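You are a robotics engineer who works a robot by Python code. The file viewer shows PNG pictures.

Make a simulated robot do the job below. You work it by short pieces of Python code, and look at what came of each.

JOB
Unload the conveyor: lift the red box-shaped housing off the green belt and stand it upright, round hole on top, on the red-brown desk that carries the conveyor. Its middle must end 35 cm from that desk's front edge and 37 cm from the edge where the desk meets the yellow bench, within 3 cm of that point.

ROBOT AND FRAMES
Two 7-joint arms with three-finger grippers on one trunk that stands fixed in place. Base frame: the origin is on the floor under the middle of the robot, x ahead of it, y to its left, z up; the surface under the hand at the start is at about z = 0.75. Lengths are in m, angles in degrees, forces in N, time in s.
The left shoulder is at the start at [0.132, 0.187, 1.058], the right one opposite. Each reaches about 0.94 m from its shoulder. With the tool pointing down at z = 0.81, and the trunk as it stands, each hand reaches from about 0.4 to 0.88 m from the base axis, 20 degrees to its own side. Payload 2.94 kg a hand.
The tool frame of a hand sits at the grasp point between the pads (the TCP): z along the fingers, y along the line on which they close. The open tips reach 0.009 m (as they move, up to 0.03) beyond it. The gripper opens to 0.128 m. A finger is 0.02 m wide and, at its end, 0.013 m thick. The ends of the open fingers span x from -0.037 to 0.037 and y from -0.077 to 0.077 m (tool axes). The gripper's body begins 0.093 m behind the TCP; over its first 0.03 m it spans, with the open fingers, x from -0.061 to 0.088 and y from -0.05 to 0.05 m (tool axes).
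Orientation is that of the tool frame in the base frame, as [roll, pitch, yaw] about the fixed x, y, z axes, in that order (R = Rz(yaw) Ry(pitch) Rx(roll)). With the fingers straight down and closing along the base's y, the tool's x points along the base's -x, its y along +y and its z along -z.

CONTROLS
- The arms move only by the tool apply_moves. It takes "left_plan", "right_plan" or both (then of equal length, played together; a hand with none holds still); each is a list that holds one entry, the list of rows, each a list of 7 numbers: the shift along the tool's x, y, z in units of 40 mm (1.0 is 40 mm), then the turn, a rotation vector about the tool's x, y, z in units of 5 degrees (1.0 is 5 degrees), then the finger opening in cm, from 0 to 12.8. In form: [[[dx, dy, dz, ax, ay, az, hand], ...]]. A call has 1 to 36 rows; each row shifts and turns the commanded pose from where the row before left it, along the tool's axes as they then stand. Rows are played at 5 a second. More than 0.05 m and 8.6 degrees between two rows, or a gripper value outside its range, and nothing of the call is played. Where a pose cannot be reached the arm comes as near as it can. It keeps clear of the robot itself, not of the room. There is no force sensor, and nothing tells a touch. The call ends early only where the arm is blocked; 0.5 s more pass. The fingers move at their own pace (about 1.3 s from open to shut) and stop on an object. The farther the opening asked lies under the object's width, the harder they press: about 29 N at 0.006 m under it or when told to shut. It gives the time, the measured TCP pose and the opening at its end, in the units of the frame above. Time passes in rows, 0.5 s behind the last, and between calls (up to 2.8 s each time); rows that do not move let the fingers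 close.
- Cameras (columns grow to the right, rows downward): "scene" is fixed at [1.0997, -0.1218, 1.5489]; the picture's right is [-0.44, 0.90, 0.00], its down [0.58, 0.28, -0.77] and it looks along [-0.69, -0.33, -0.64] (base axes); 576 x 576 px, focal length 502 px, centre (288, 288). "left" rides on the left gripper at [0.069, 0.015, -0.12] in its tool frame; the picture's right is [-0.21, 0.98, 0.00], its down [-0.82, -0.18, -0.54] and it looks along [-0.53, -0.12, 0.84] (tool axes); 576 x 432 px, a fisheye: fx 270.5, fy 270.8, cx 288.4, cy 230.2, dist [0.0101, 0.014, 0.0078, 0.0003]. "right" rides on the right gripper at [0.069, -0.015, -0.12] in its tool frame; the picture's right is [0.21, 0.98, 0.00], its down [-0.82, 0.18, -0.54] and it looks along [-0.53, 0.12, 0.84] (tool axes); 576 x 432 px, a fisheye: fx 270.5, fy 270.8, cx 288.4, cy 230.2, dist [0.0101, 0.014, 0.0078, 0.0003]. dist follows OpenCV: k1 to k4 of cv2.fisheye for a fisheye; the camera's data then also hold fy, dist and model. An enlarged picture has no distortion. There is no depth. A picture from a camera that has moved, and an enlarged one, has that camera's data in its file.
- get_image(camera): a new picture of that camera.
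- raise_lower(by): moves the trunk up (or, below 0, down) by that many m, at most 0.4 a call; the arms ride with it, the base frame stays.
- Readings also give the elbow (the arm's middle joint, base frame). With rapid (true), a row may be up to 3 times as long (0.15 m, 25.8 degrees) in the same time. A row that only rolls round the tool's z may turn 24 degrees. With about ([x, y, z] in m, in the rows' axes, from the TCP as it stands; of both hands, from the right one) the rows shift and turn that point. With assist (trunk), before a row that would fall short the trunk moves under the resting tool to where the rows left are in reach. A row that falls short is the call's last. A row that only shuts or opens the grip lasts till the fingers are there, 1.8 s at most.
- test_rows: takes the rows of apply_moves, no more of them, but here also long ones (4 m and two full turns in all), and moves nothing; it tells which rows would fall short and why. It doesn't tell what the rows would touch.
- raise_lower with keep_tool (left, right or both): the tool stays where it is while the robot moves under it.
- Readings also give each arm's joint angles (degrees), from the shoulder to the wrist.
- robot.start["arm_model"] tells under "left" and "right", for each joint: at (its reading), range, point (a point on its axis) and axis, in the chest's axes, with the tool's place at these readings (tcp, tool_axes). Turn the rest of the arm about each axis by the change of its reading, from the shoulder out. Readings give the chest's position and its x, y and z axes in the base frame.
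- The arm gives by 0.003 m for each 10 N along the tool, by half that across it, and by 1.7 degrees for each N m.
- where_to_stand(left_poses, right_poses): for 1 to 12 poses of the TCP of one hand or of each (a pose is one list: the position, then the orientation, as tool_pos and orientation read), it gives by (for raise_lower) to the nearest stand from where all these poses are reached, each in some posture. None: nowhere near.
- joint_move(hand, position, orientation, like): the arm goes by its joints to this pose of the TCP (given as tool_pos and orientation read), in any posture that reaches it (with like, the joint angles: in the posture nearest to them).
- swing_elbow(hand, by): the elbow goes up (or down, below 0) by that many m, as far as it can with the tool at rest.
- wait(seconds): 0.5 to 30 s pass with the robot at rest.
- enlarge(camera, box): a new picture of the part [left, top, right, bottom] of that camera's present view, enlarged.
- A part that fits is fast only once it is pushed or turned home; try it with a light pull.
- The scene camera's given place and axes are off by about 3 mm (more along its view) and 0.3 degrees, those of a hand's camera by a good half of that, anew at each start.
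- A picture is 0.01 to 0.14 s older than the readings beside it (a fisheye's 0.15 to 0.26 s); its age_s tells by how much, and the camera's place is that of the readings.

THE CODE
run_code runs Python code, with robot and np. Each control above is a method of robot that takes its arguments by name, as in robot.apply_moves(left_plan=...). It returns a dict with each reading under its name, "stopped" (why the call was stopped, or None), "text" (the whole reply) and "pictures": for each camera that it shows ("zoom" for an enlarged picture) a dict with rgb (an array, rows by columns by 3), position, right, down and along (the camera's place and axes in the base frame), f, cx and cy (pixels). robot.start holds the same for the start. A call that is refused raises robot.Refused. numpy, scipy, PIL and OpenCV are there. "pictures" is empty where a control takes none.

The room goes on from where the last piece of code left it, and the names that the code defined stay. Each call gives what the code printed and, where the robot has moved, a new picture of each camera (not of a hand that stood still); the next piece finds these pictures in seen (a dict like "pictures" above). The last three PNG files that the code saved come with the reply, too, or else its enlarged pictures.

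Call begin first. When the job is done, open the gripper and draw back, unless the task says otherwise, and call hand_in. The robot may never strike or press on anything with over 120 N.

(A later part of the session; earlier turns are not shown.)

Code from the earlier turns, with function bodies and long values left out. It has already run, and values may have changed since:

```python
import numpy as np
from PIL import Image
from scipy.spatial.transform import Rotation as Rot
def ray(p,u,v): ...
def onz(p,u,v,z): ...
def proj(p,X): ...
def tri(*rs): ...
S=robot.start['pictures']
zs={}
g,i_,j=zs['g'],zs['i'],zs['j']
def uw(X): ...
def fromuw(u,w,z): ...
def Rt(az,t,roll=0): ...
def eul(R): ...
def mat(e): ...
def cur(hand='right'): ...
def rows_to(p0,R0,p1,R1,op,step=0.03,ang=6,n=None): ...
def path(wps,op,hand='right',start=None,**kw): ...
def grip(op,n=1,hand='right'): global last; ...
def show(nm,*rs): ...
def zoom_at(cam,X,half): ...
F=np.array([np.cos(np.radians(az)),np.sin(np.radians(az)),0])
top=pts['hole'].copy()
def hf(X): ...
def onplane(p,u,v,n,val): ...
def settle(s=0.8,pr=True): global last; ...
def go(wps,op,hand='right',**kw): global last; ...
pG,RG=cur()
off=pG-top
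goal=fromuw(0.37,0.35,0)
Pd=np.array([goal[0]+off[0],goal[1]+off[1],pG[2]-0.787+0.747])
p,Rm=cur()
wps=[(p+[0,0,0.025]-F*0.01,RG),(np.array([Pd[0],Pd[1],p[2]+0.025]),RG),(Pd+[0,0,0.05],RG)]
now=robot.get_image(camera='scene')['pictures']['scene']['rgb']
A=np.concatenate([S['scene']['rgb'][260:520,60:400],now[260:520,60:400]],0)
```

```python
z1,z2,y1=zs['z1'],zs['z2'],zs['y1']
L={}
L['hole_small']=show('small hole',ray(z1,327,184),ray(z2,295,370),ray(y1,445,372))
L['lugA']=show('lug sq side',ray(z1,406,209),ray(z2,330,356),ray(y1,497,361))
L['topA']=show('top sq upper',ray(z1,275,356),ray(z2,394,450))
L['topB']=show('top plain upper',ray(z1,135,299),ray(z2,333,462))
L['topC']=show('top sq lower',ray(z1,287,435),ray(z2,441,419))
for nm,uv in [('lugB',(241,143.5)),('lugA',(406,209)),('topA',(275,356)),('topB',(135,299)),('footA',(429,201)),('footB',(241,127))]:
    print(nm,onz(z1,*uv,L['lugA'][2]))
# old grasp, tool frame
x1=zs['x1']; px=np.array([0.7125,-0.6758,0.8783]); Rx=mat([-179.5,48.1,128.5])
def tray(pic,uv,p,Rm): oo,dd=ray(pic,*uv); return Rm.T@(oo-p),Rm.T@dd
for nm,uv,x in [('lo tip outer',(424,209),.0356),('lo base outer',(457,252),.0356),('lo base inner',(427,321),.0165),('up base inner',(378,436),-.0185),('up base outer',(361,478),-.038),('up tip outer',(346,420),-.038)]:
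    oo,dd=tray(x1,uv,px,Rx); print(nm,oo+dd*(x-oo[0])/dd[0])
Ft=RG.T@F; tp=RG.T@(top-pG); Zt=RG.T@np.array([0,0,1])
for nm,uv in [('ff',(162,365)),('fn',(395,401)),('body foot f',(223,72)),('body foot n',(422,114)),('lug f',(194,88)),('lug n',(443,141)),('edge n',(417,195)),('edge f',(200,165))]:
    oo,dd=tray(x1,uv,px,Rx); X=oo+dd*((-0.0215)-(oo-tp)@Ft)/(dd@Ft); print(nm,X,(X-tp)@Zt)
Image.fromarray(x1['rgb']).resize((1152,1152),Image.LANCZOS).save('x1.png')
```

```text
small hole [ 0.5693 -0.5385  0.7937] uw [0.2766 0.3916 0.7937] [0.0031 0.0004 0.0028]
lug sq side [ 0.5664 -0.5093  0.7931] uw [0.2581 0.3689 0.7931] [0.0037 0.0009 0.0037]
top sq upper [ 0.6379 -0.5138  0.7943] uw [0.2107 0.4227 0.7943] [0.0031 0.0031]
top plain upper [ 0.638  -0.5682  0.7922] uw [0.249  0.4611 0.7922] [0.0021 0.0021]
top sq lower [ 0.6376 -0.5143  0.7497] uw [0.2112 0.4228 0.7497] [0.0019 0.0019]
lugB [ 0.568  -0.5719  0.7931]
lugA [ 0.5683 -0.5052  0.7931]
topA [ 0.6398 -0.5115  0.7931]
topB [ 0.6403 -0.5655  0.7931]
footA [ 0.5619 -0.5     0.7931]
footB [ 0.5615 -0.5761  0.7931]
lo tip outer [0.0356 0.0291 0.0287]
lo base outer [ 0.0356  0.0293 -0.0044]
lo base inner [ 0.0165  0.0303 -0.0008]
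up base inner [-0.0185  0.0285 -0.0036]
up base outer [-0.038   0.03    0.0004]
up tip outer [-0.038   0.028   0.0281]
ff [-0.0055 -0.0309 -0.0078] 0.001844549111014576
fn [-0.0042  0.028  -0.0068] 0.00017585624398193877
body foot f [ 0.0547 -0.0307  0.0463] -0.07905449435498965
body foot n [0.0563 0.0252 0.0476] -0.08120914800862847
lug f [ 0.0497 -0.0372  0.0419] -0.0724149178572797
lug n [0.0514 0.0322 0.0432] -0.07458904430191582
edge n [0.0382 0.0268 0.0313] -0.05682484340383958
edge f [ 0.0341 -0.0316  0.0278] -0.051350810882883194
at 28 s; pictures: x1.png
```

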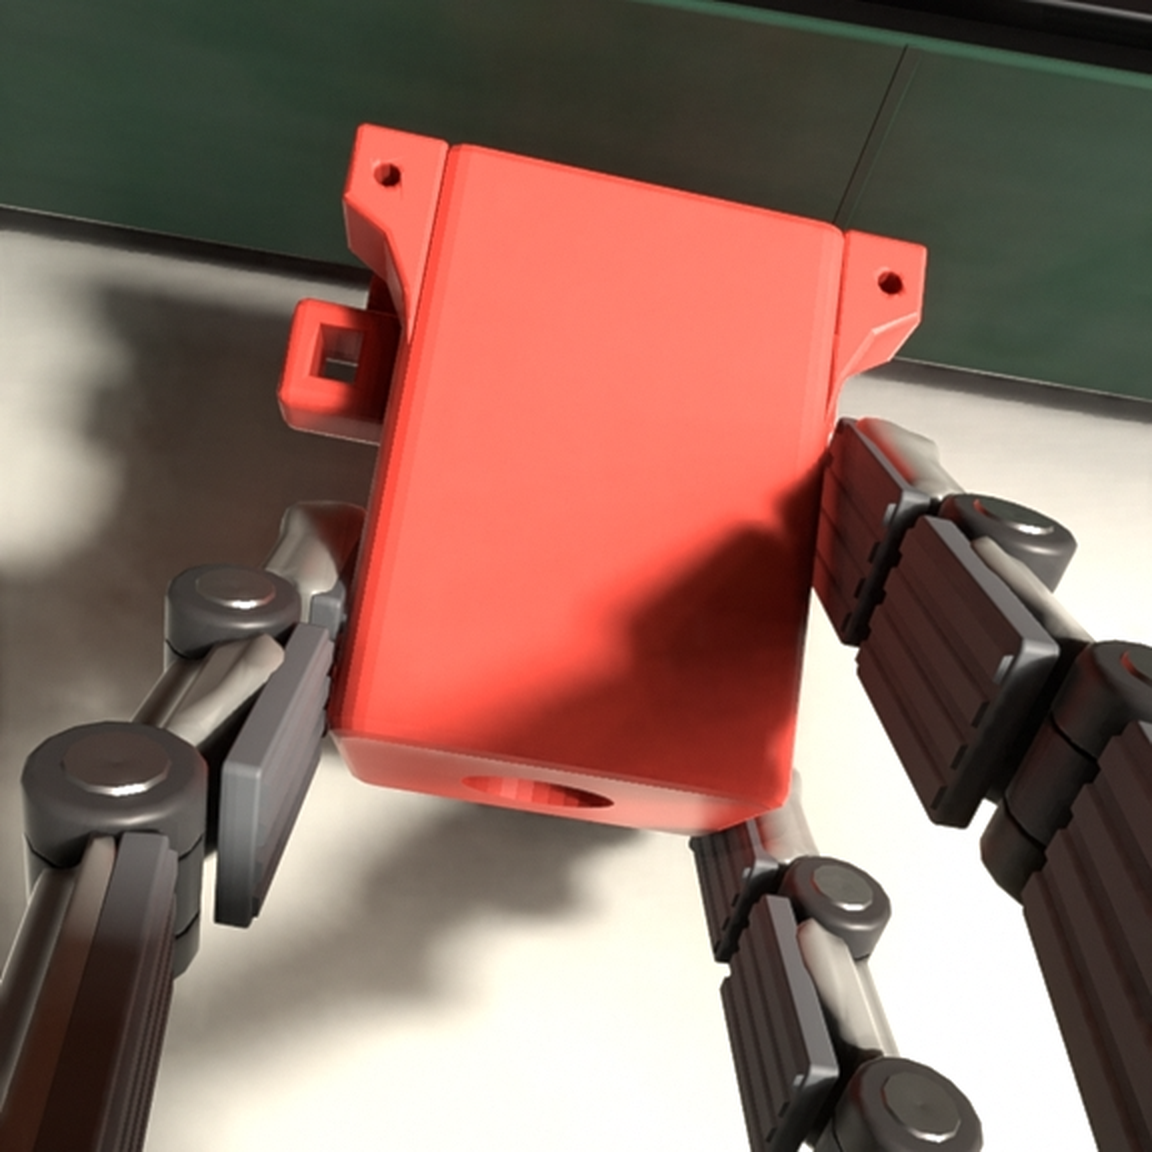

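```python
DZ=0.749
Lc=np.array([0.600,-0.539,DZ+0.022])   # centre of the lying housing
R1=Rt(90,-20); 
T1=np.array([Lc[0],Lc[1]-0.001,DZ+0.004+0.037*np.sin(np.radians(20))]); P1g=T1-R1[:,2]*0.024
print(P1g)
p,Rm=cur()
wps=[(p+[0,0,0.08],Rm),(P1g-R1[:,2]*0.14,R1),(P1g,R1),(P1g+[0,0,0.015],R1)]
def test(wps,op=8,start=None):
    rows=path(wps,op,step=0.15,ang=25,start=start); print(len(rows),robot.test_rows(right_plan=[rows])['text'])
test(wps)
for psi in (30,0,-20):
    R1p=Rt(psi,58); Pp=np.array([0.474,-0.56,DZ+0.05])
    w2=wps+[(Pp+[0,0,0.02],Rt(psi,0)),(Pp,R1p)]
    test(w2)
    R2=Rt(psi-90,-40)
    w3=w2+[(Pp-R1p[:,2]*0.08+[0,0,0.05],R1p),(Pp-R2[:,2]*0.1,R2),(Pp,R2),(Pp+[0,0,0.02],Rt(-50,59))]
    test(w3)
```

```text
[ 0.6    -0.5318  0.7882]
9 every row is in reach
15 every row is in reach
26 right hand would fall short: row 21, 22 (row 21: joint 1, 6 at its end (1 is at the shoulder); short by 0.012 m and 14.0 degrees; another posture of the arm reaches the last pose; with assist the robot looks for a place from which the rows are in reach)
16 every row is in reach
28 every row is in reach
17 every row is in reach
29 every row is in reach
at 28 s; pictures: scene
```

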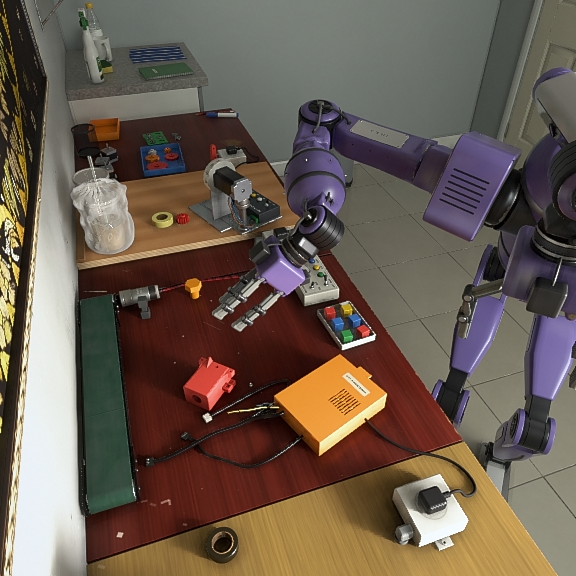

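```python
p,Rm=cur()
go([(p+[0,0,0.07],Rm),(P1g-R1[:,2]*0.12,R1)],8.0,step=0.025,ang=6)
zs['a1']=zoom_at('right',Lc,90)
zs['a2']=robot.enlarge(camera='right',box=[160,120,440,400])['pictures']['zoom']
zs['a3']=zoom_at('scene',cur()[0],55)
```

```text
settled [0.5996, -0.4914, 0.9023] [179.9, -20.0, -90.2] 0.0797 elbow [0.2726, -0.4995, 1.144] [-43.9, 122.5, 80.2, 85.7, 87.0, -92.7, -69.1]
err mm [-0.4    -0.6509  1.3295] deg [ 0.0002  0.094  -0.2342]
at 34 s; pictures: scene, right, 112_zoom.png, 113_zoom.png, 115_zoom.png
```

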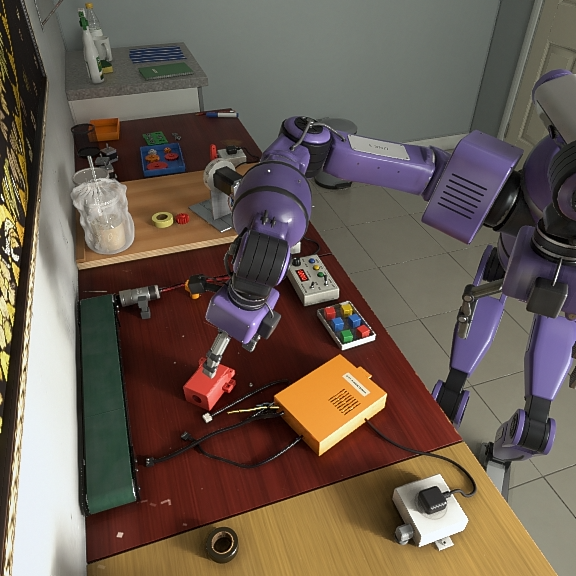

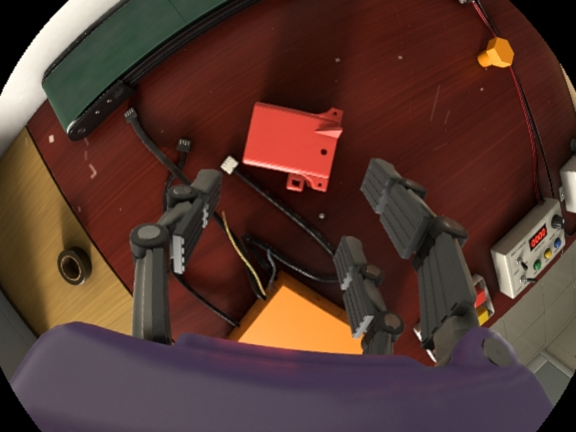

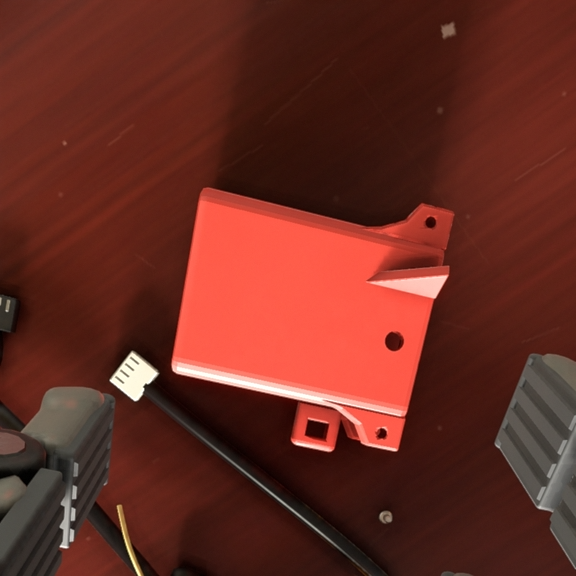

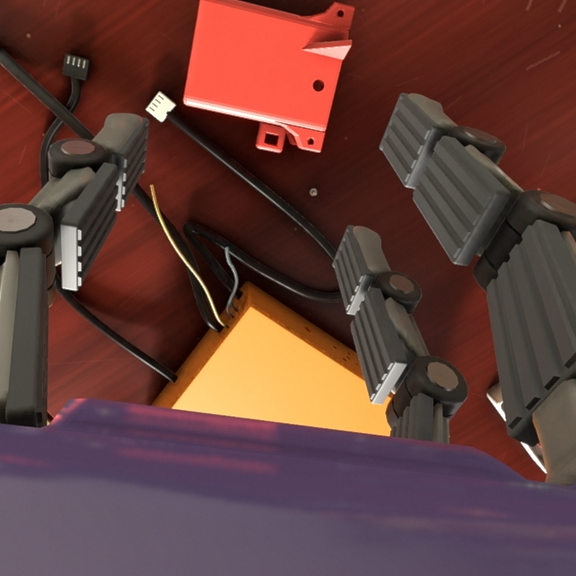

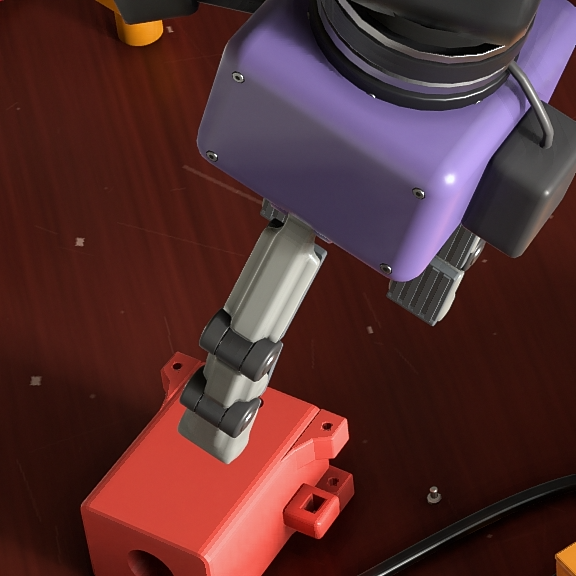

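```python
a1,a2,a3=zs['a1'],zs['a2'],zs['a3']
show('small hole a1+y1',ray(a1,394,341),ray(y1,445,372))
show('lugA a1+y1',ray(a1,381,433),ray(y1,497,361))
show('speck a1+y1',ray(a1,448,30),ray(y1,310,343))
show('speck a1+j',ray(a1,448,30),ray(j,193,381))
show('speck a1+z1',ray(a1,448,30),ray(z1,85.5,160))
show('small hole a1+z1',ray(a1,394,341),ray(z1,327,184))
for nm,uv in [('topB',(203,187)),('topA',(171,372)),('footB',(455,210)),('footA',(398,451)),('botB',(446,250)),('botA',(406,416)),('lugB',(430,222)),('lugA',(381,433))]:
    print(nm,onz(a1,*uv,0.792))
p,Rm=cur()
for nm,pn,x in [('+x finger outer',(400,94),.036),('+x finger inner',(379,147),.016),('-x finger inner',(347,226),-.0185),('-x finger outer',(332,261),-.038),('th +x',(148,119),.009),('th -x',(145,158),-.011)]:
    oo,dd=tray(a2,pn,p,Rm); print(nm,oo+dd*(x-oo[0])/dd[0])
X,e=tri(ray(a3,178,432),ray(a2,140,116)); print('thumb tip',Rm.T@(X-p),e)
```

```text
small hole a1+y1 [ 0.5681 -0.5404  0.7958] uw [0.2788 0.3921 0.7958] [0. 0.]
lugA a1+y1 [ 0.5655 -0.5113  0.7959] uw [0.2601 0.3697 0.7959] [0.0007 0.0007]
speck a1+y1 [ 0.5644 -0.6531  0.7494] uw [0.3611 0.4692 0.7494] [0.0004 0.0004]
speck a1+j [ 0.565  -0.654   0.7512] uw [0.3613 0.4702 0.7512] [0.0019 0.0019]
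speck a1+z1 [ 0.5621 -0.6545  0.739 ] uw [0.3638 0.4686 0.739 ] [0.003 0.003]
small hole a1+z1 [ 0.5652 -0.5407  0.7845] uw [0.2811 0.3903 0.7845] [0.001 0.001]
topB [ 0.6367 -0.5731  0.792 ]
topA [ 0.6373 -0.5162  0.792 ]
footB [ 0.5573 -0.584   0.792 ]
footA [ 0.5577 -0.5058  0.792 ]
botB [ 0.5572 -0.5718  0.792 ]
botA [ 0.5577 -0.5178  0.792 ]
lugB [ 0.5644 -0.5788  0.792 ]
lugA [ 0.5648 -0.5106  0.792 ]
+x finger outer [0.036  0.0403 0.0245]
+x finger inner [0.016  0.0411 0.0264]
-x finger inner [-0.0185  0.0406  0.0257]
-x finger outer [-0.038   0.0409  0.0274]
th +x [ 0.009  -0.0403  0.0254]
th -x [-0.011  -0.0419  0.0352]
thumb tip [ 0.0054 -0.0459  0.0374] [np.float64(0.0009357814267469106), np.float64(0.0009357814267468478)]
at 34 s; pictures: none, as the robot has not moved
```

```python
DZ=0.750
cs=[onz(a1,*uv,0.7935) for uv in [(203,187),(171,372),(446,250),(406,416)]]
Lc=np.mean(cs,0); Lc[2]=DZ+0.0225; print(Lc)
R1=Rt(90,-20)
T1=np.array([Lc[0],Lc[1]-0.001,DZ+0.004+0.037*np.sin(np.radians(20))]); P1g=T1-R1[:,2]*0.0255; print(P1g)
last=robot.apply_moves(right_plan=[[[0,0,0,0,0,0,10.2]]])
go([(P1g-R1[:,2]*0.05,R1)],10.2,step=0.015)
go([(P1g,R1)],10.2,step=0.007)
zs['b1']=robot.enlarge(camera='right',box=[160,70,440,350])['pictures']['zoom']
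zs['b2']=zoom_at('scene',Lc,50)
zs['b3']=zoom_at('left',Lc+[0,0,0.01],50)
```

```text
[ 0.5973 -0.5446  0.7725]
[ 0.5973 -0.5368  0.7906]
settled [0.5951, -0.5193, 0.8364] [179.7, -20.0, -89.6] 0.1017 elbow [0.2735, -0.5005, 1.1321] [-48.8, 122.1, 75.0, 84.5, 86.5, -82.6, -70.2]
err mm [-2.236   0.4293 -1.2015] deg [-0.001   0.2819  0.2974]
settled [0.6006, -0.5364, 0.7897] [-179.9, -20.0, -90.0] 0.1017 elbow [0.283, -0.4966, 1.1287] [-50.9, 124.4, 68.8, 81.0, 88.0, -74.4, -70.6]
err mm [ 3.264   0.4303 -0.9169] deg [-0.     -0.094   0.0342]
at 40 s; pictures: scene, right, 122_zoom.png, 124_zoom.png, 126_zoom.png
```

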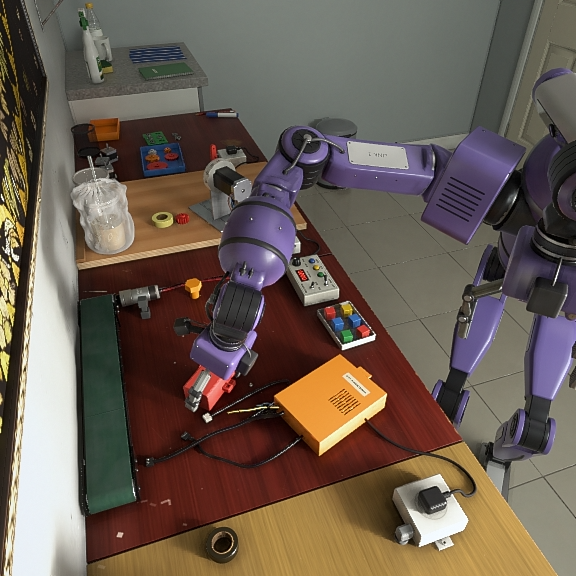

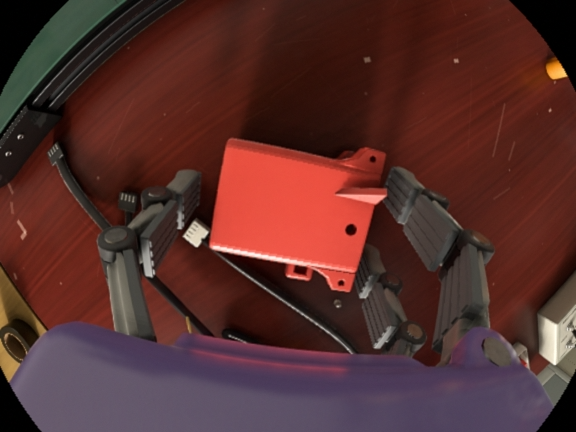

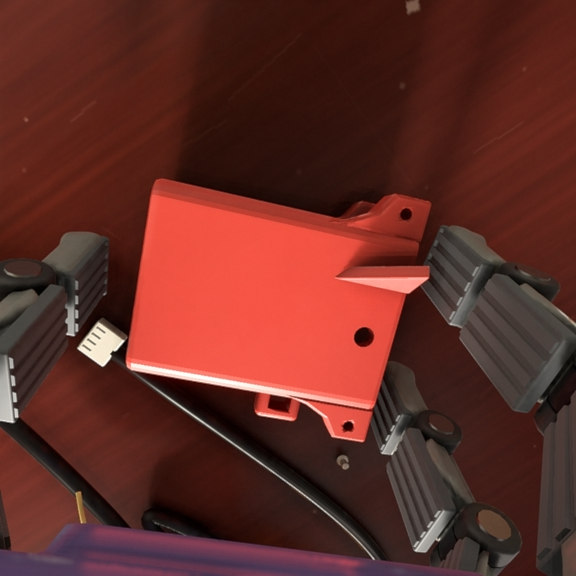

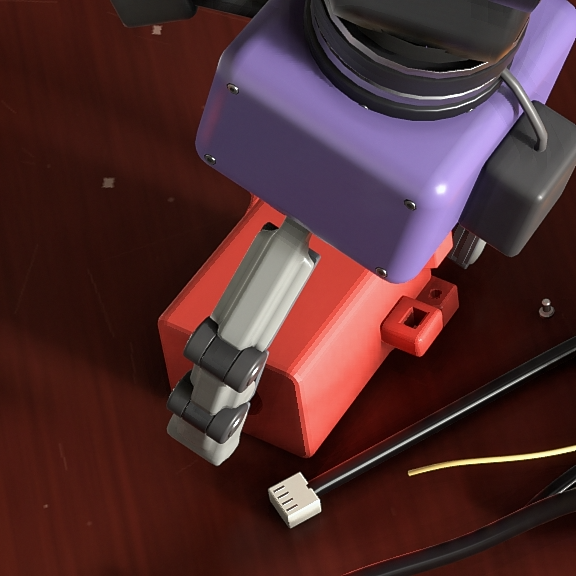

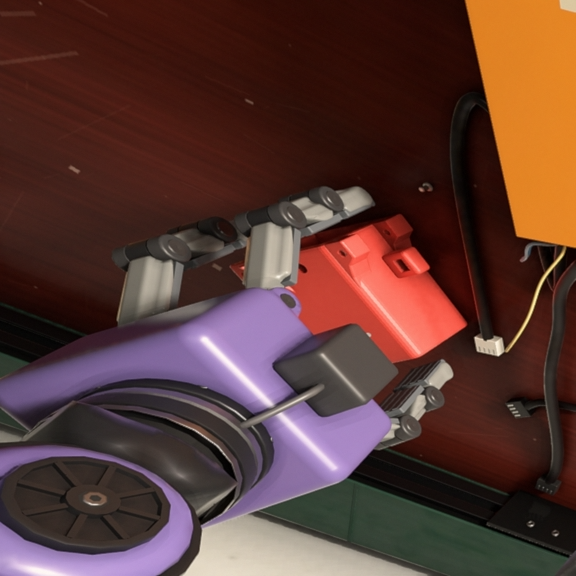

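```python
p,Rm=cur()
go([(p+[-0.002,0,0.0005],Rm)],10.2,step=0.002)
last=robot.apply_moves(right_plan=[[[0,0,0,0,0,0,o_] for o_ in (9.6,9.0,8.6,8.2,7.7,7.0,7.0,7.0)]]); settle()
zs['c1']=robot.enlarge(camera='right',box=[160,70,440,350])['pictures']['zoom']
zs['c2']=zoom_at('scene',Lc,50)
zs['c3']=zoom_at('left',Lc+[0,0,0.01],50)
```

```text
settled [0.5979, -0.5357, 0.7909] [-179.9, -20.0, -90.0] 0.1017 elbow [0.282, -0.4967, 1.1259] [-50.8, 124.1, 68.7, 81.6, 87.8, -74.5, -70.3]
err mm [-0.7  0.7  0.7] deg [0. 0. 0.]
settled [0.5979, -0.5356, 0.791] [-179.9, -20.0, -90.0] 0.0788 elbow [0.282, -0.4967, 1.1259] [-50.8, 124.0, 68.8, 81.6, 87.9, -74.5, -70.3]
at 45 s; pictures: scene, right, 132_zoom.png, 134_zoom.png, 136_zoom.png
```

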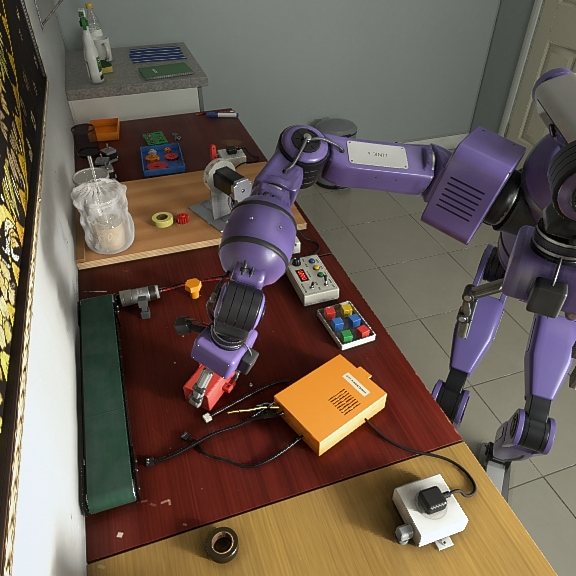

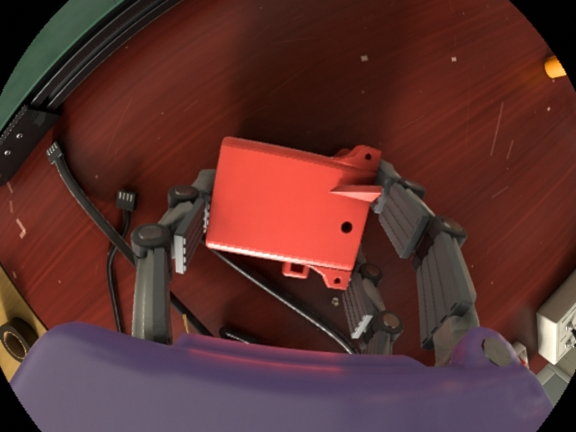

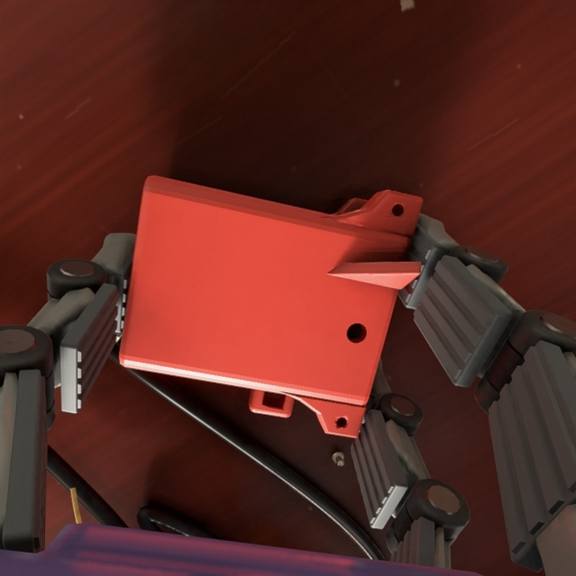

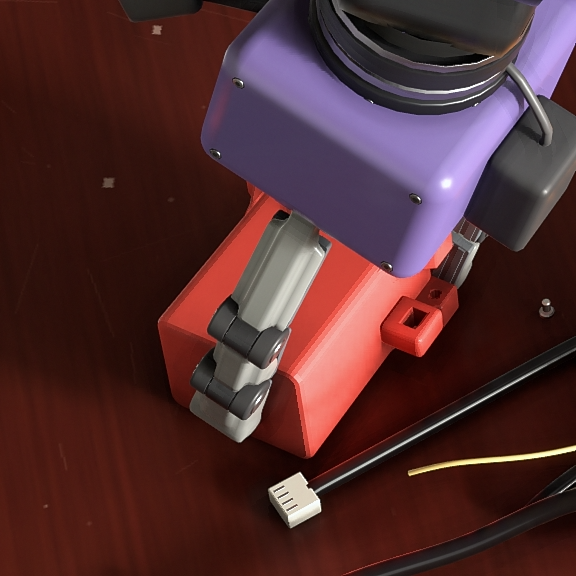

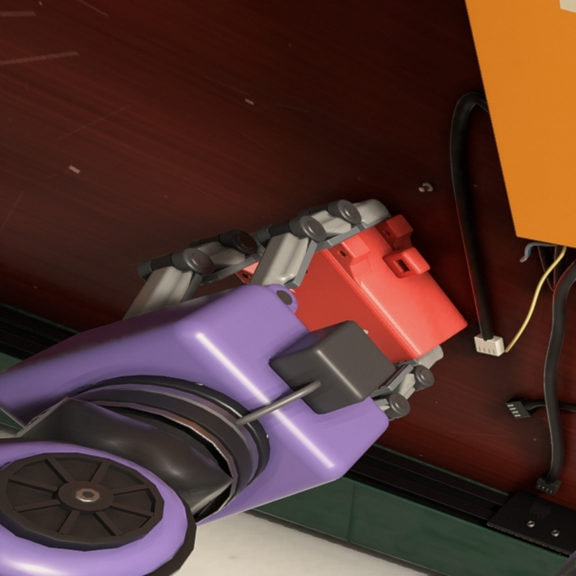

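```python
pA,RA=cur()
# housing points (world, while lying) -> tool frame
hp=[]
for sx in (-0.04,0.04):
    for sy in (-0.028,0.028):
        for sz in (-0.0225,0.0225): hp.append([sx,sy,sz])
for sx in (-0.04,-0.029):
    for sy in (-0.039,0.039):
        for sz in (-0.0225,0.0225): hp.append([sx,sy,sz])
hp.append([-0.04,-0.015,0.038]); hp+= [[-0.006,0.044,0.007],[-0.022,0.044,-0.007]]
hp=np.array(hp)
hT=(Lc+hp-pA)@RA; cT=RA.T@(Lc-pA); RhT=RA.T
def gpts(op,tip):
    g=[[x,s*(op/2+t),tip] for x in (-0.037,0.037) for s in (1,) for t in (0,0.013)]+[[x,-(op/2+t),tip] for x in (-0.01,0.01) for t in (0,0.013)]
    return np.array(g)
body=np.array([[x,y,z] for x in (-0.061,0.088) for y in (-0.05,0.05) for z in (-0.093,-0.123)])
def low(p,R,P): return (p+P@R.T)[:,2].min()-DZ
def pose_for(center_xy,R,clear,hT_=None,cT_=None):
    hT_=hT if hT_ is None else hT_; cT_=cT if cT_ is None else cT_
    p=np.array([*center_xy,0.8])-R@cT_; p[2]-=low(p,R,hT_)-clear; return p
go([(pA+[0,0,0.012],RA)],7.0,step=0.004)
go([(pose_for((0.505,-0.585),RA,0.012),RA)],7.0,step=0.008)
zs['d1']=robot.enlarge(camera='right',box=[160,70,440,350])['pictures']['zoom']
```

```text
settled [0.5961, -0.5357, 0.8023] [-179.9, -20.0, -90.0] 0.0788 elbow [0.2782, -0.5023, 1.13] [-49.3, 123.4, 69.0, 82.1, 87.9, -76.1, -70.7]
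err mm [-1.8 -0.1 -0.7] deg [0. 0. 0.]
settled [0.5064, -0.5759, 0.803] [-179.9, -20.0, -90.0] 0.0788 elbow [0.1879, -0.54, 1.1317] [-46.6, 108.0, 66.7, 96.4, 82.5, -76.5, -70.9]
err mm [0.836  0.1482 0.    ] deg [0. 0. 0.]
at 51 s; pictures: scene, right, 142_zoom.png
```

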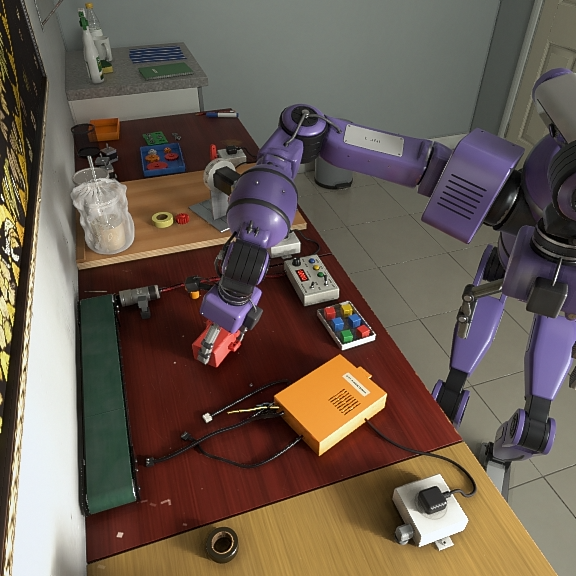

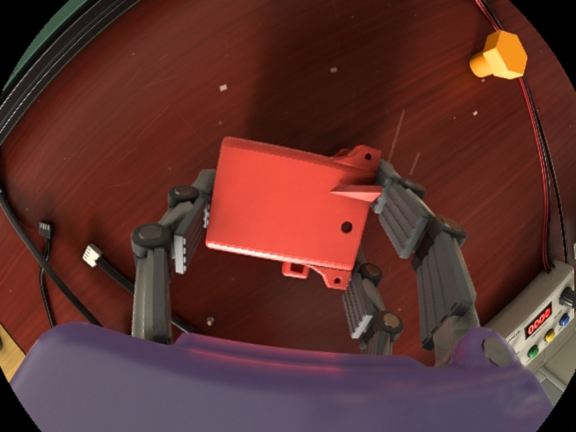

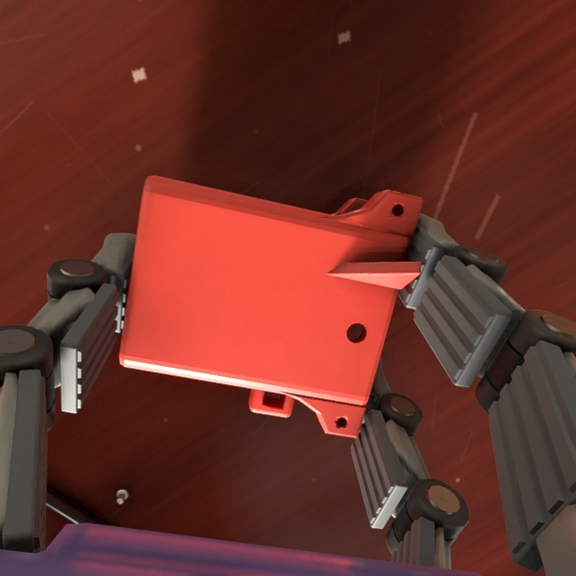

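```python
def Rh(yaw,pitch,roll): return Rot.from_euler('xyz',[roll,pitch,yaw],degrees=True).as_matrix()
cxy=(0.505,-0.585)
wps=[]
for k in range(1,9):
    s=k/8
    R=Rh(-95*min(1,s*1.3),9*s*s,80*s)@RA
    p=pose_for(cxy,R,0.012); wps.append((p,R))
    print(k,p,round(low(p,R,hT),4),round(low(p,R,gpts(0.08,0.026)),4),round(low(p,R,gpts(0.10,0.02)),4),round(low(p,R,body),4))
rows=path(wps,7.0,step=0.01,ang=4.5); print(len(rows),robot.test_rows(right_plan=[rows[:36]])['text'])
```

```text
1 [ 0.5071 -0.5798  0.8106] 0.012 0.0286 0.0345 0.1416
2 [ 0.5067 -0.5836  0.8166] 0.012 0.0402 0.0461 0.1592
3 [ 0.5046 -0.5868  0.8208] 0.012 0.0396 0.0457 0.1461
4 [ 0.5012 -0.5886  0.823 ] 0.012 0.0375 0.0435 0.1284
5 [ 0.4972 -0.5885  0.8232] 0.012 0.0346 0.0404 0.1066
6 [ 0.4934 -0.5865  0.8212] 0.012 0.0311 0.0366 0.0815
7 [ 0.4905 -0.5861  0.8171] 0.012 0.0271 0.0321 0.0536
8 [ 0.4882 -0.586   0.8111] 0.012 0.0229 0.0274 0.024
36 every row is in reach
at 51 s; pictures: scene
```

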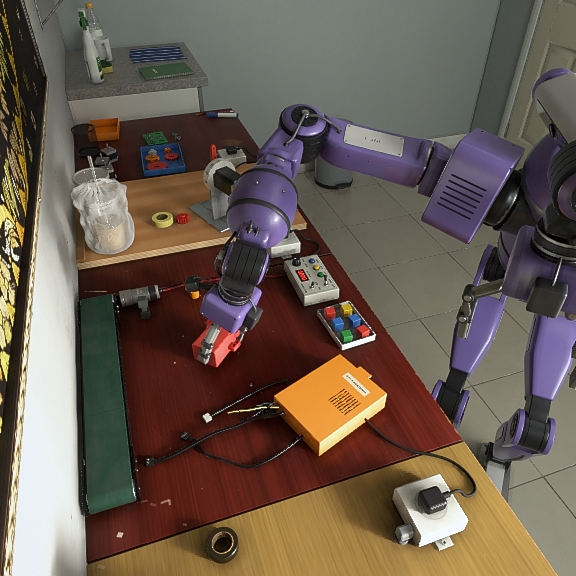

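```python
go(wps[:5],7.0,step=0.01,ang=4.5)
assert last['right_opening']>0.076
go(wps[5:],7.0,step=0.01,ang=3)
p,Rm=cur()
zs['e1']=robot.enlarge(camera='right',box=[160,70,440,350])['pictures']['zoom']
zs['e2']=zoom_at('scene',p+[-0.03,0,0],60)
zs['e3']=zoom_at('left',p+[-0.03,0,0],50)
```

```text
settled [0.4969, -0.589, 0.8235] [176.0, 30.2, -169.4] 0.0788 elbow [0.0636, -0.5535, 1.1124] [-45.3, 87.7, 64.6, 94.7, 117.1, -48.0, -27.5]
err mm [-0.2717 -0.4633  0.3441] deg [ 0.0845 -0.2509 -0.1637]
settled [0.4885, -0.5845, 0.8113] [162.4, 58.5, 159.9] 0.0788 elbow [-0.0264, -0.5418, 1.0512] [-36.1, 71.1, 48.4, 111.1, 96.8, -9.7, -3.3]
err mm [0.3136 1.477  0.1566] deg [0.1635 0.2595 0.1658]
at 61 s; pictures: scene, right, 150_zoom.png, 152_zoom.png, 154_zoom.png
```

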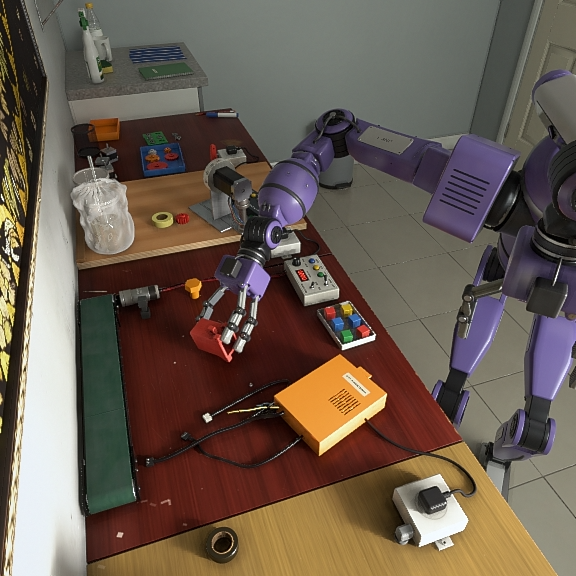

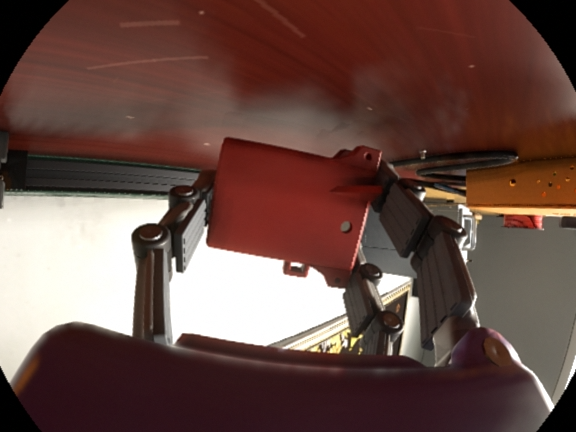

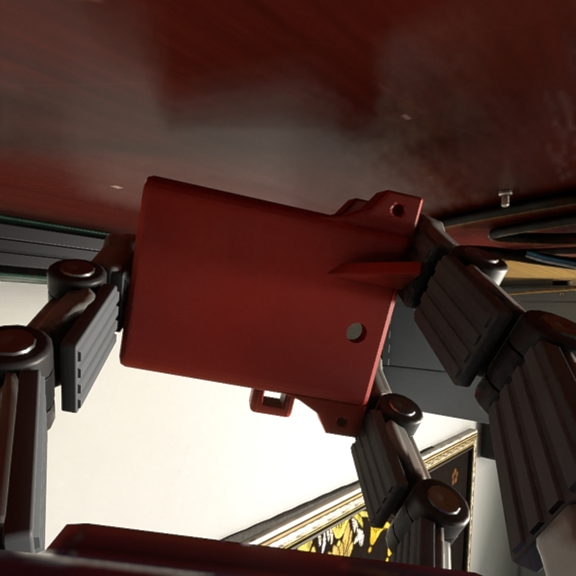

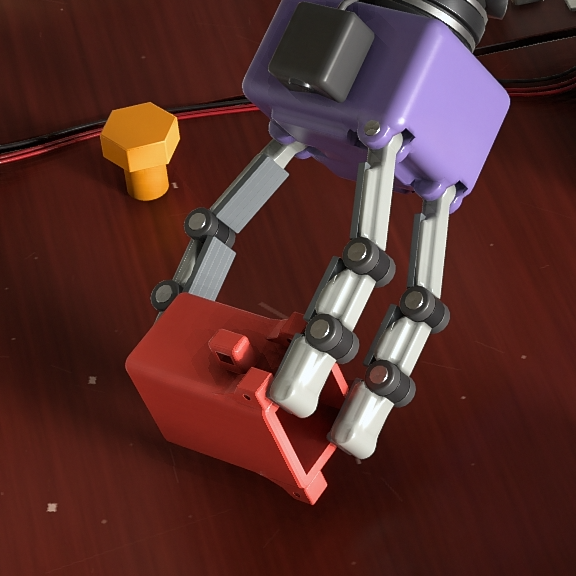

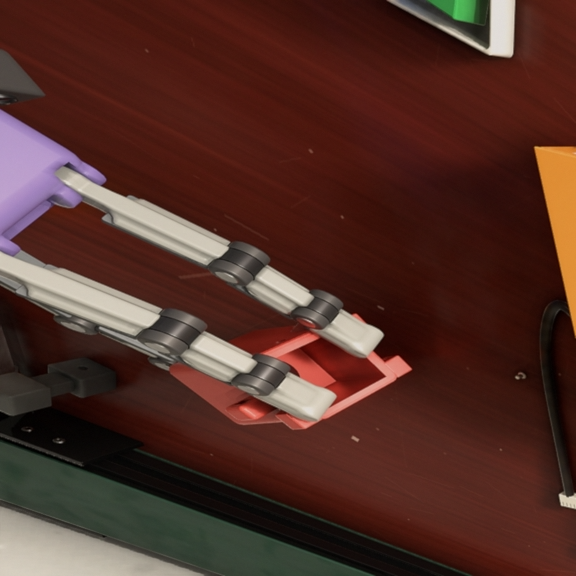

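```python
def shift(v,op,n=None,step=0.003):
    global last
    p,Rm=cur(); rows=rows_to(p,Rm,p+np.array(v),Rm,op,step=step,n=n)
    last=robot.apply_moves(right_plan=[rows])
    if last['stopped']: print(last['text'])
    settle(0.6); print(' moved mm',(cur()[0]-p)*1000)
shift([0,0,-0.008],7.0)
p,Rm=cur(); print(low(p,Rm,hT))
shift([0,0,-0.004],7.0,step=0.002)
p,Rm=cur(); print(low(p,Rm,hT))
zs['f1']=robot.enlarge(camera='right',box=[160,70,440,350])['pictures']['zoom']
zs['f2']=zoom_at('scene',p+[0.01,0,-0.02],48)
```

```text
settled [0.4883, -0.5842, 0.8035] [162.4, 58.4, 159.8] 0.0788 elbow [-0.0302, -0.5415, 1.0457] [-35.0, 70.9, 46.8, 110.7, 96.9, -9.3, -4.2]
 moved mm [-0.2  0.3 -7.8]
0.004045389776064501
settled [0.4884, -0.5859, 0.8005] [162.4, 58.4, 159.8] 0.0788 elbow [-0.0275, -0.5427, 1.0414] [-34.3, 70.9, 46.0, 110.3, 96.9, -9.2, -4.5]
 moved mm [ 0.1 -1.7 -3. ]
0.0010453897760644981
at 64 s; pictures: scene, right, 160_zoom.png, 162_zoom.png
```

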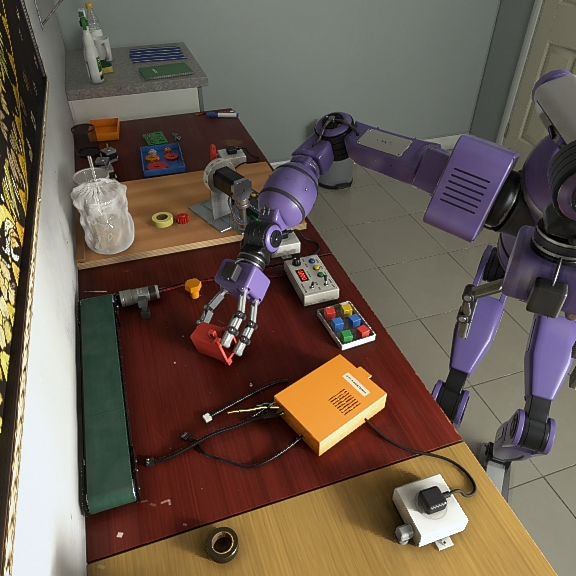

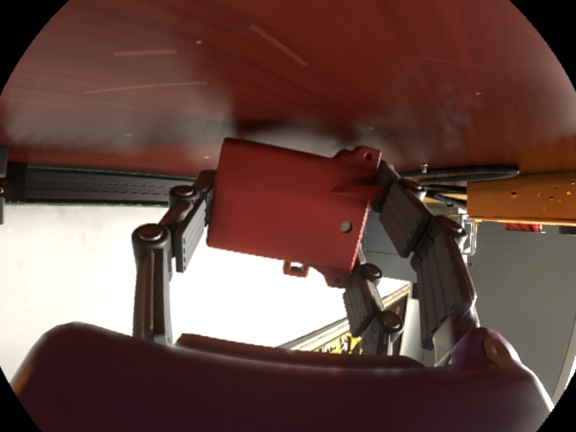

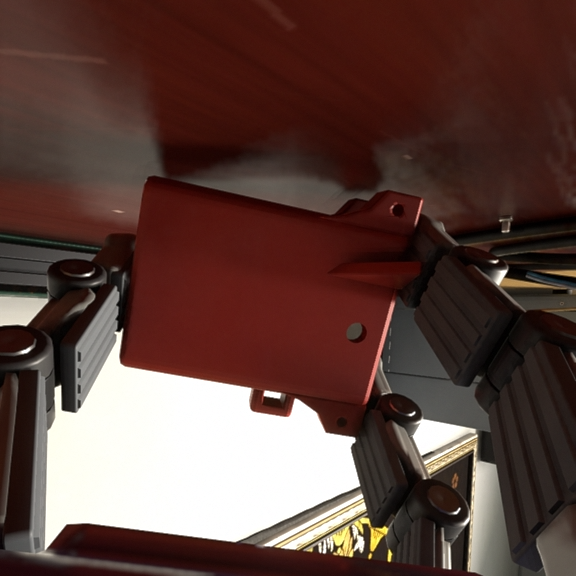

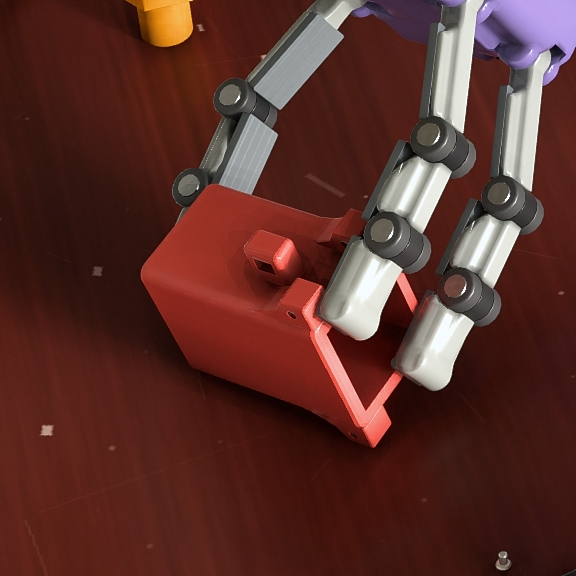

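```python
shift([0,0,-0.0015],7.0)
last=robot.apply_moves(right_plan=[[[0,0,0,0,0,0,o_] for o_ in (7.6,7.6,8.0,8.0,8.0,8.4,8.4,8.8,9.3,9.8,10.2)]]); settle()
p,Rm=cur()
zs['g2']=zoom_at('scene',p+[0.01,0,-0.02],48)
```

```text
settled [0.4889, -0.586, 0.7975] [162.7, 58.9, 160.0] 0.0788 elbow [-0.0285, -0.5444, 1.0405] [-34.0, 70.8, 45.6, 110.3, 96.7, -8.8, -4.8]
 moved mm [ 0.5 -0.1 -3. ]
settled [0.4883, -0.5857, 0.7976] [162.6, 58.8, 159.8] 0.1018 elbow [-0.0264, -0.5443, 1.0479] [-35.5, 71.8, 45.8, 110.3, 98.5, -7.4, -5.6]
at 69 s; pictures: scene, right, 169_zoom.png
```

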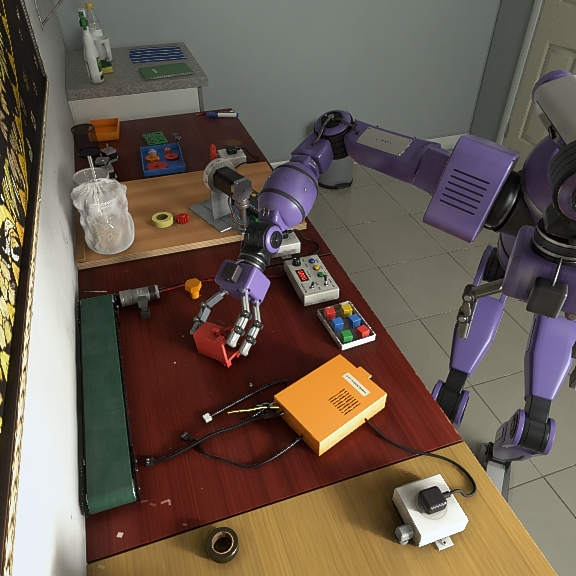

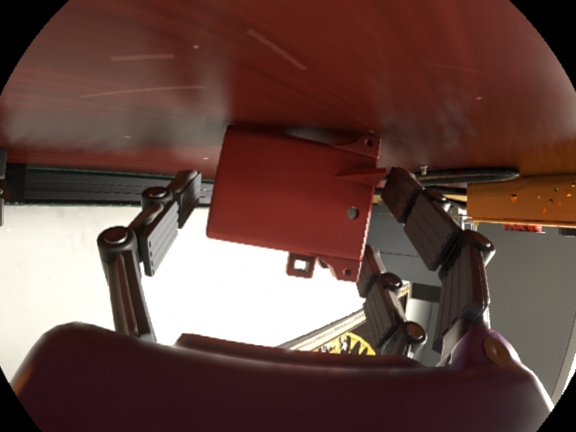

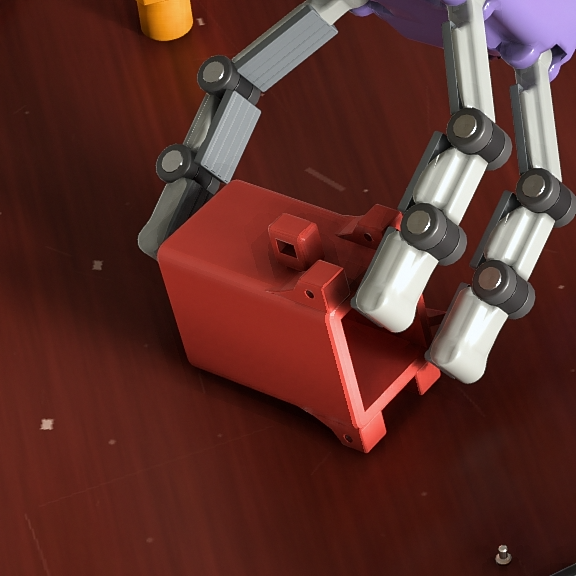

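```python
p,Rm=cur()
go([(p-Rm[:,2]*0.06+[0,0,0.01],Rm)],10.2,step=0.008)
zs['h1']=zoom_at('right',[0.503,-0.585,0.78],90)
R2=Rt(-95,-40); Cs=np.array([0.503,-0.585,0.785])
p,Rm=cur()
wps=[(p+[0,0,0.07],Rm),(Cs-R2[:,2]*0.14,R2)]
test(wps)
go(wps,8.0,step=0.02,ang=5)
zs['h2']=zoom_at('right',Cs,80)
zs['h3']=zoom_at('scene',Cs,48)
```

```text
settled [0.4367, -0.5847, 0.8362] [162.6, 58.9, 159.9] 0.1018 elbow [-0.0889, -0.5115, 1.0332] [-37.1, 60.0, 55.4, 116.5, 102.9, -18.2, -12.9]
err mm [ 0.5567  0.9284 -1.0593] deg [-0.0344 -0.0939  0.1   ]
6 right hand would fall short: row 6 (row 6: joint 1, 5 at its end (1 is at the shoulder); short by 0.015 m and 14.0 degrees; no clear posture reaches the last pose from here; it does with the tool turned by [-2.0, -23.0, -19.0] degrees about the base axes; with assist the robot looks for a place from which the rows are in reach)
t: 80.7
left_tool_pos: [0.5581, -0.0509, 1.0715]
left_orientation: [-180.0, 0.1, -180.0]
left_opening: 0.1279
left_joint angles: [135.4, 42.8, -55.2, 88.1, 103.1, -115.3, 80.8]
left_elbow: [0.4812, 0.2415, 1.1602]
right_tool_pos: [0.4909, -0.6684, 0.8937]
right_orientation: [173.4, -34.3, 93.1]
right_opening: 0.0802
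right_joint angles: [86.0, 91.5, -45.8, 15.4, 117.3, -116.1, 43.6]
right_elbow: [0.2929, -0.5184, 1.071]
right hand out of reach, approached as far as the arm can: row 28 (row 28: joint 6 at its end (1 is at the shoulder); short by 0.004 m and 4.0 degrees)
right joints allow a turn about the tool's z of: [130.0, -210.0]
trunk travel left (down, up): [-0.25, 0.297]
chest position: [0.0807, 0.0001, 1.0604]
chest axes: [[0.8041, 0.0, -0.5945], [-0.0001, 1.0, 0.0], [0.5945, 0.0001, 0.8041]]
settled [0.491, -0.6685, 0.8939] [173.3, -34.2, 93.1] 0.0802 elbow [0.2929, -0.5184, 1.071] [86.0, 91.5, -45.7, 15.4, 117.3, -116.1, 43.6]
err mm [-4.1568  6.1478  1.6538] deg [-5.8812 -5.2493  4.044 ]
at 81 s; pictures: scene, right, 174_zoom.png, 179_zoom.png, 181_zoom.png
```

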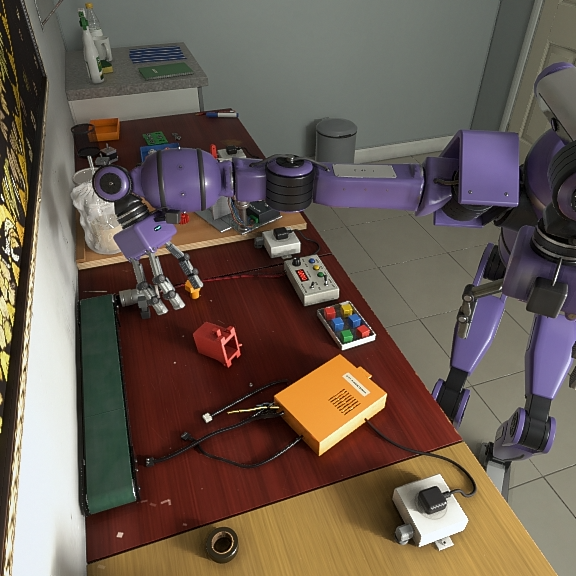

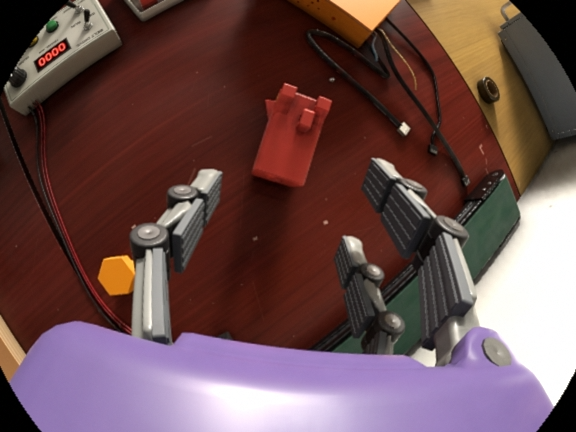

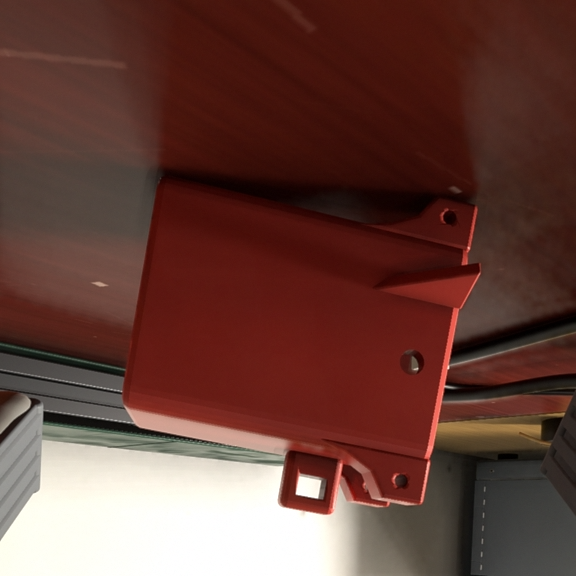

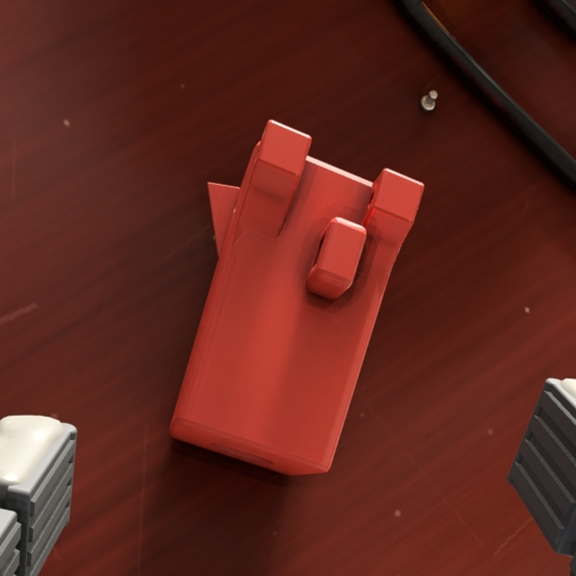

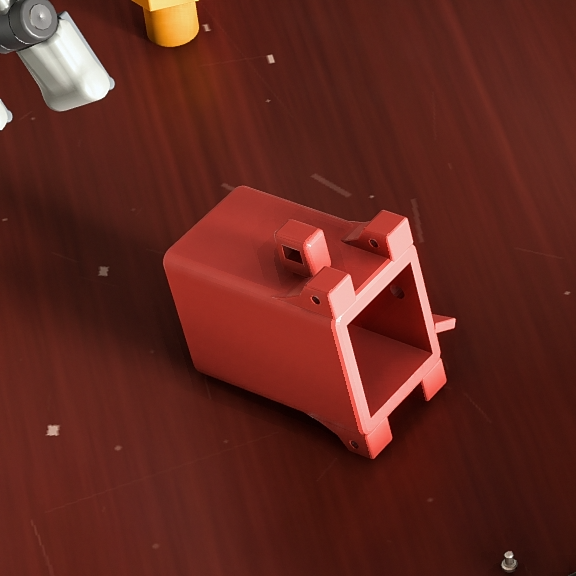

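```python
h1,h2,h3=zs['h1'],zs['h2'],zs['h3']
Q={}
Q['fin']=show('fin tip',ray(h1,480,264),ray(h2,209,183))
Q['topBackUp']=show('top back upper',ray(h1,122,410),ray(h2,171,430))
Q['lugBack']=show('foot lug back outer',ray(h1,424,502),ray(h2,271,119))
zt=Q['topBackUp'][2]; zl=Q['lugBack'][2]
tb=onz(h2,171,430,zt); tf=onz(h2,331,468,zt); lb=onz(h2,271,119,zl); lf=onz(h2,424,183,zl)
print(tb,tf,lb,lf,np.linalg.norm(tb-tf),np.linalg.norm(lb-lf))
av=(tb+tf-lb-lf)/2; print('axis az',np.degrees(np.arctan2(av[1],av[0])), 'cross az',np.degrees(np.arctan2(*(tf-tb)[[1,0]])),np.degrees(np.arctan2(*(lf-lb)[[1,0]])))
def housing_frame(topmid_upper,azd):
    Rhh=Rh(azd,9.3,90)   # columns: axis a, q (square side), back
    c=topmid_upper-Rhh[:,0]*0.04-Rhh[:,1]*0.028
    return c,Rhh
azd=float(np.degrees(np.arctan2(av[1],av[0])))
c2,Rh2=housing_frame((tb+tf)/2,azd); print(c2,(c2+hp@Rh2.T)[:,2].min())
for tau in (30,35,40):
    R2=Rt(azd,-tau)
    T=c2+Rh2[:,0]*0.001; T=T+Rh2[:,1]*(DZ+0.004+0.037*np.sin(np.radians(tau))-T[2])/Rh2[2,1]
    P2=T-R2[:,2]*0.029
    print(tau,P2,robot.where_to_stand(right_poses=[[*map(float,P2),*map(float,eul(R2))]])['text'])
    rows=path([(P2+[0,0,0.055]-R2[:,2]*0.01,R2),(P2,R2)],8,step=0.02,ang=5); print(robot.test_rows(right_plan=[rows])['text'])
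```

```text
fin tip [ 0.4718 -0.5406  0.7714] uw [0.3471 0.3241 0.7714] [0.0003 0.0003]
top back upper [ 0.4723 -0.6273  0.8082] uw [0.408  0.3858 0.8082] [0.0025 0.0025]
foot lug back outer [ 0.4821 -0.5498  0.8277] uw [0.3463 0.3379 0.8277] [0.0007 0.0007]
[ 0.4717 -0.6298  0.8082] [ 0.5176 -0.6307  0.8082] [ 0.4821 -0.5507  0.8277] [ 0.525  -0.5551  0.8277] 0.04595473897264842 0.04311278497561318
axis az -96.59683457525203 cross az -1.1187935633055621 -5.890362646176809
[ 0.4997 -0.5865  0.7871] 0.7529753680897047
30 [ 0.4982 -0.5996  0.7976] by: -0.1
every row is in reach
35 [ 0.4979 -0.6021  0.799 ] by: -0.1
every row is in reach
40 [ 0.4976 -0.6045  0.8   ] by: -0.1
every row is in reach
at 81 s; pictures: scene
```

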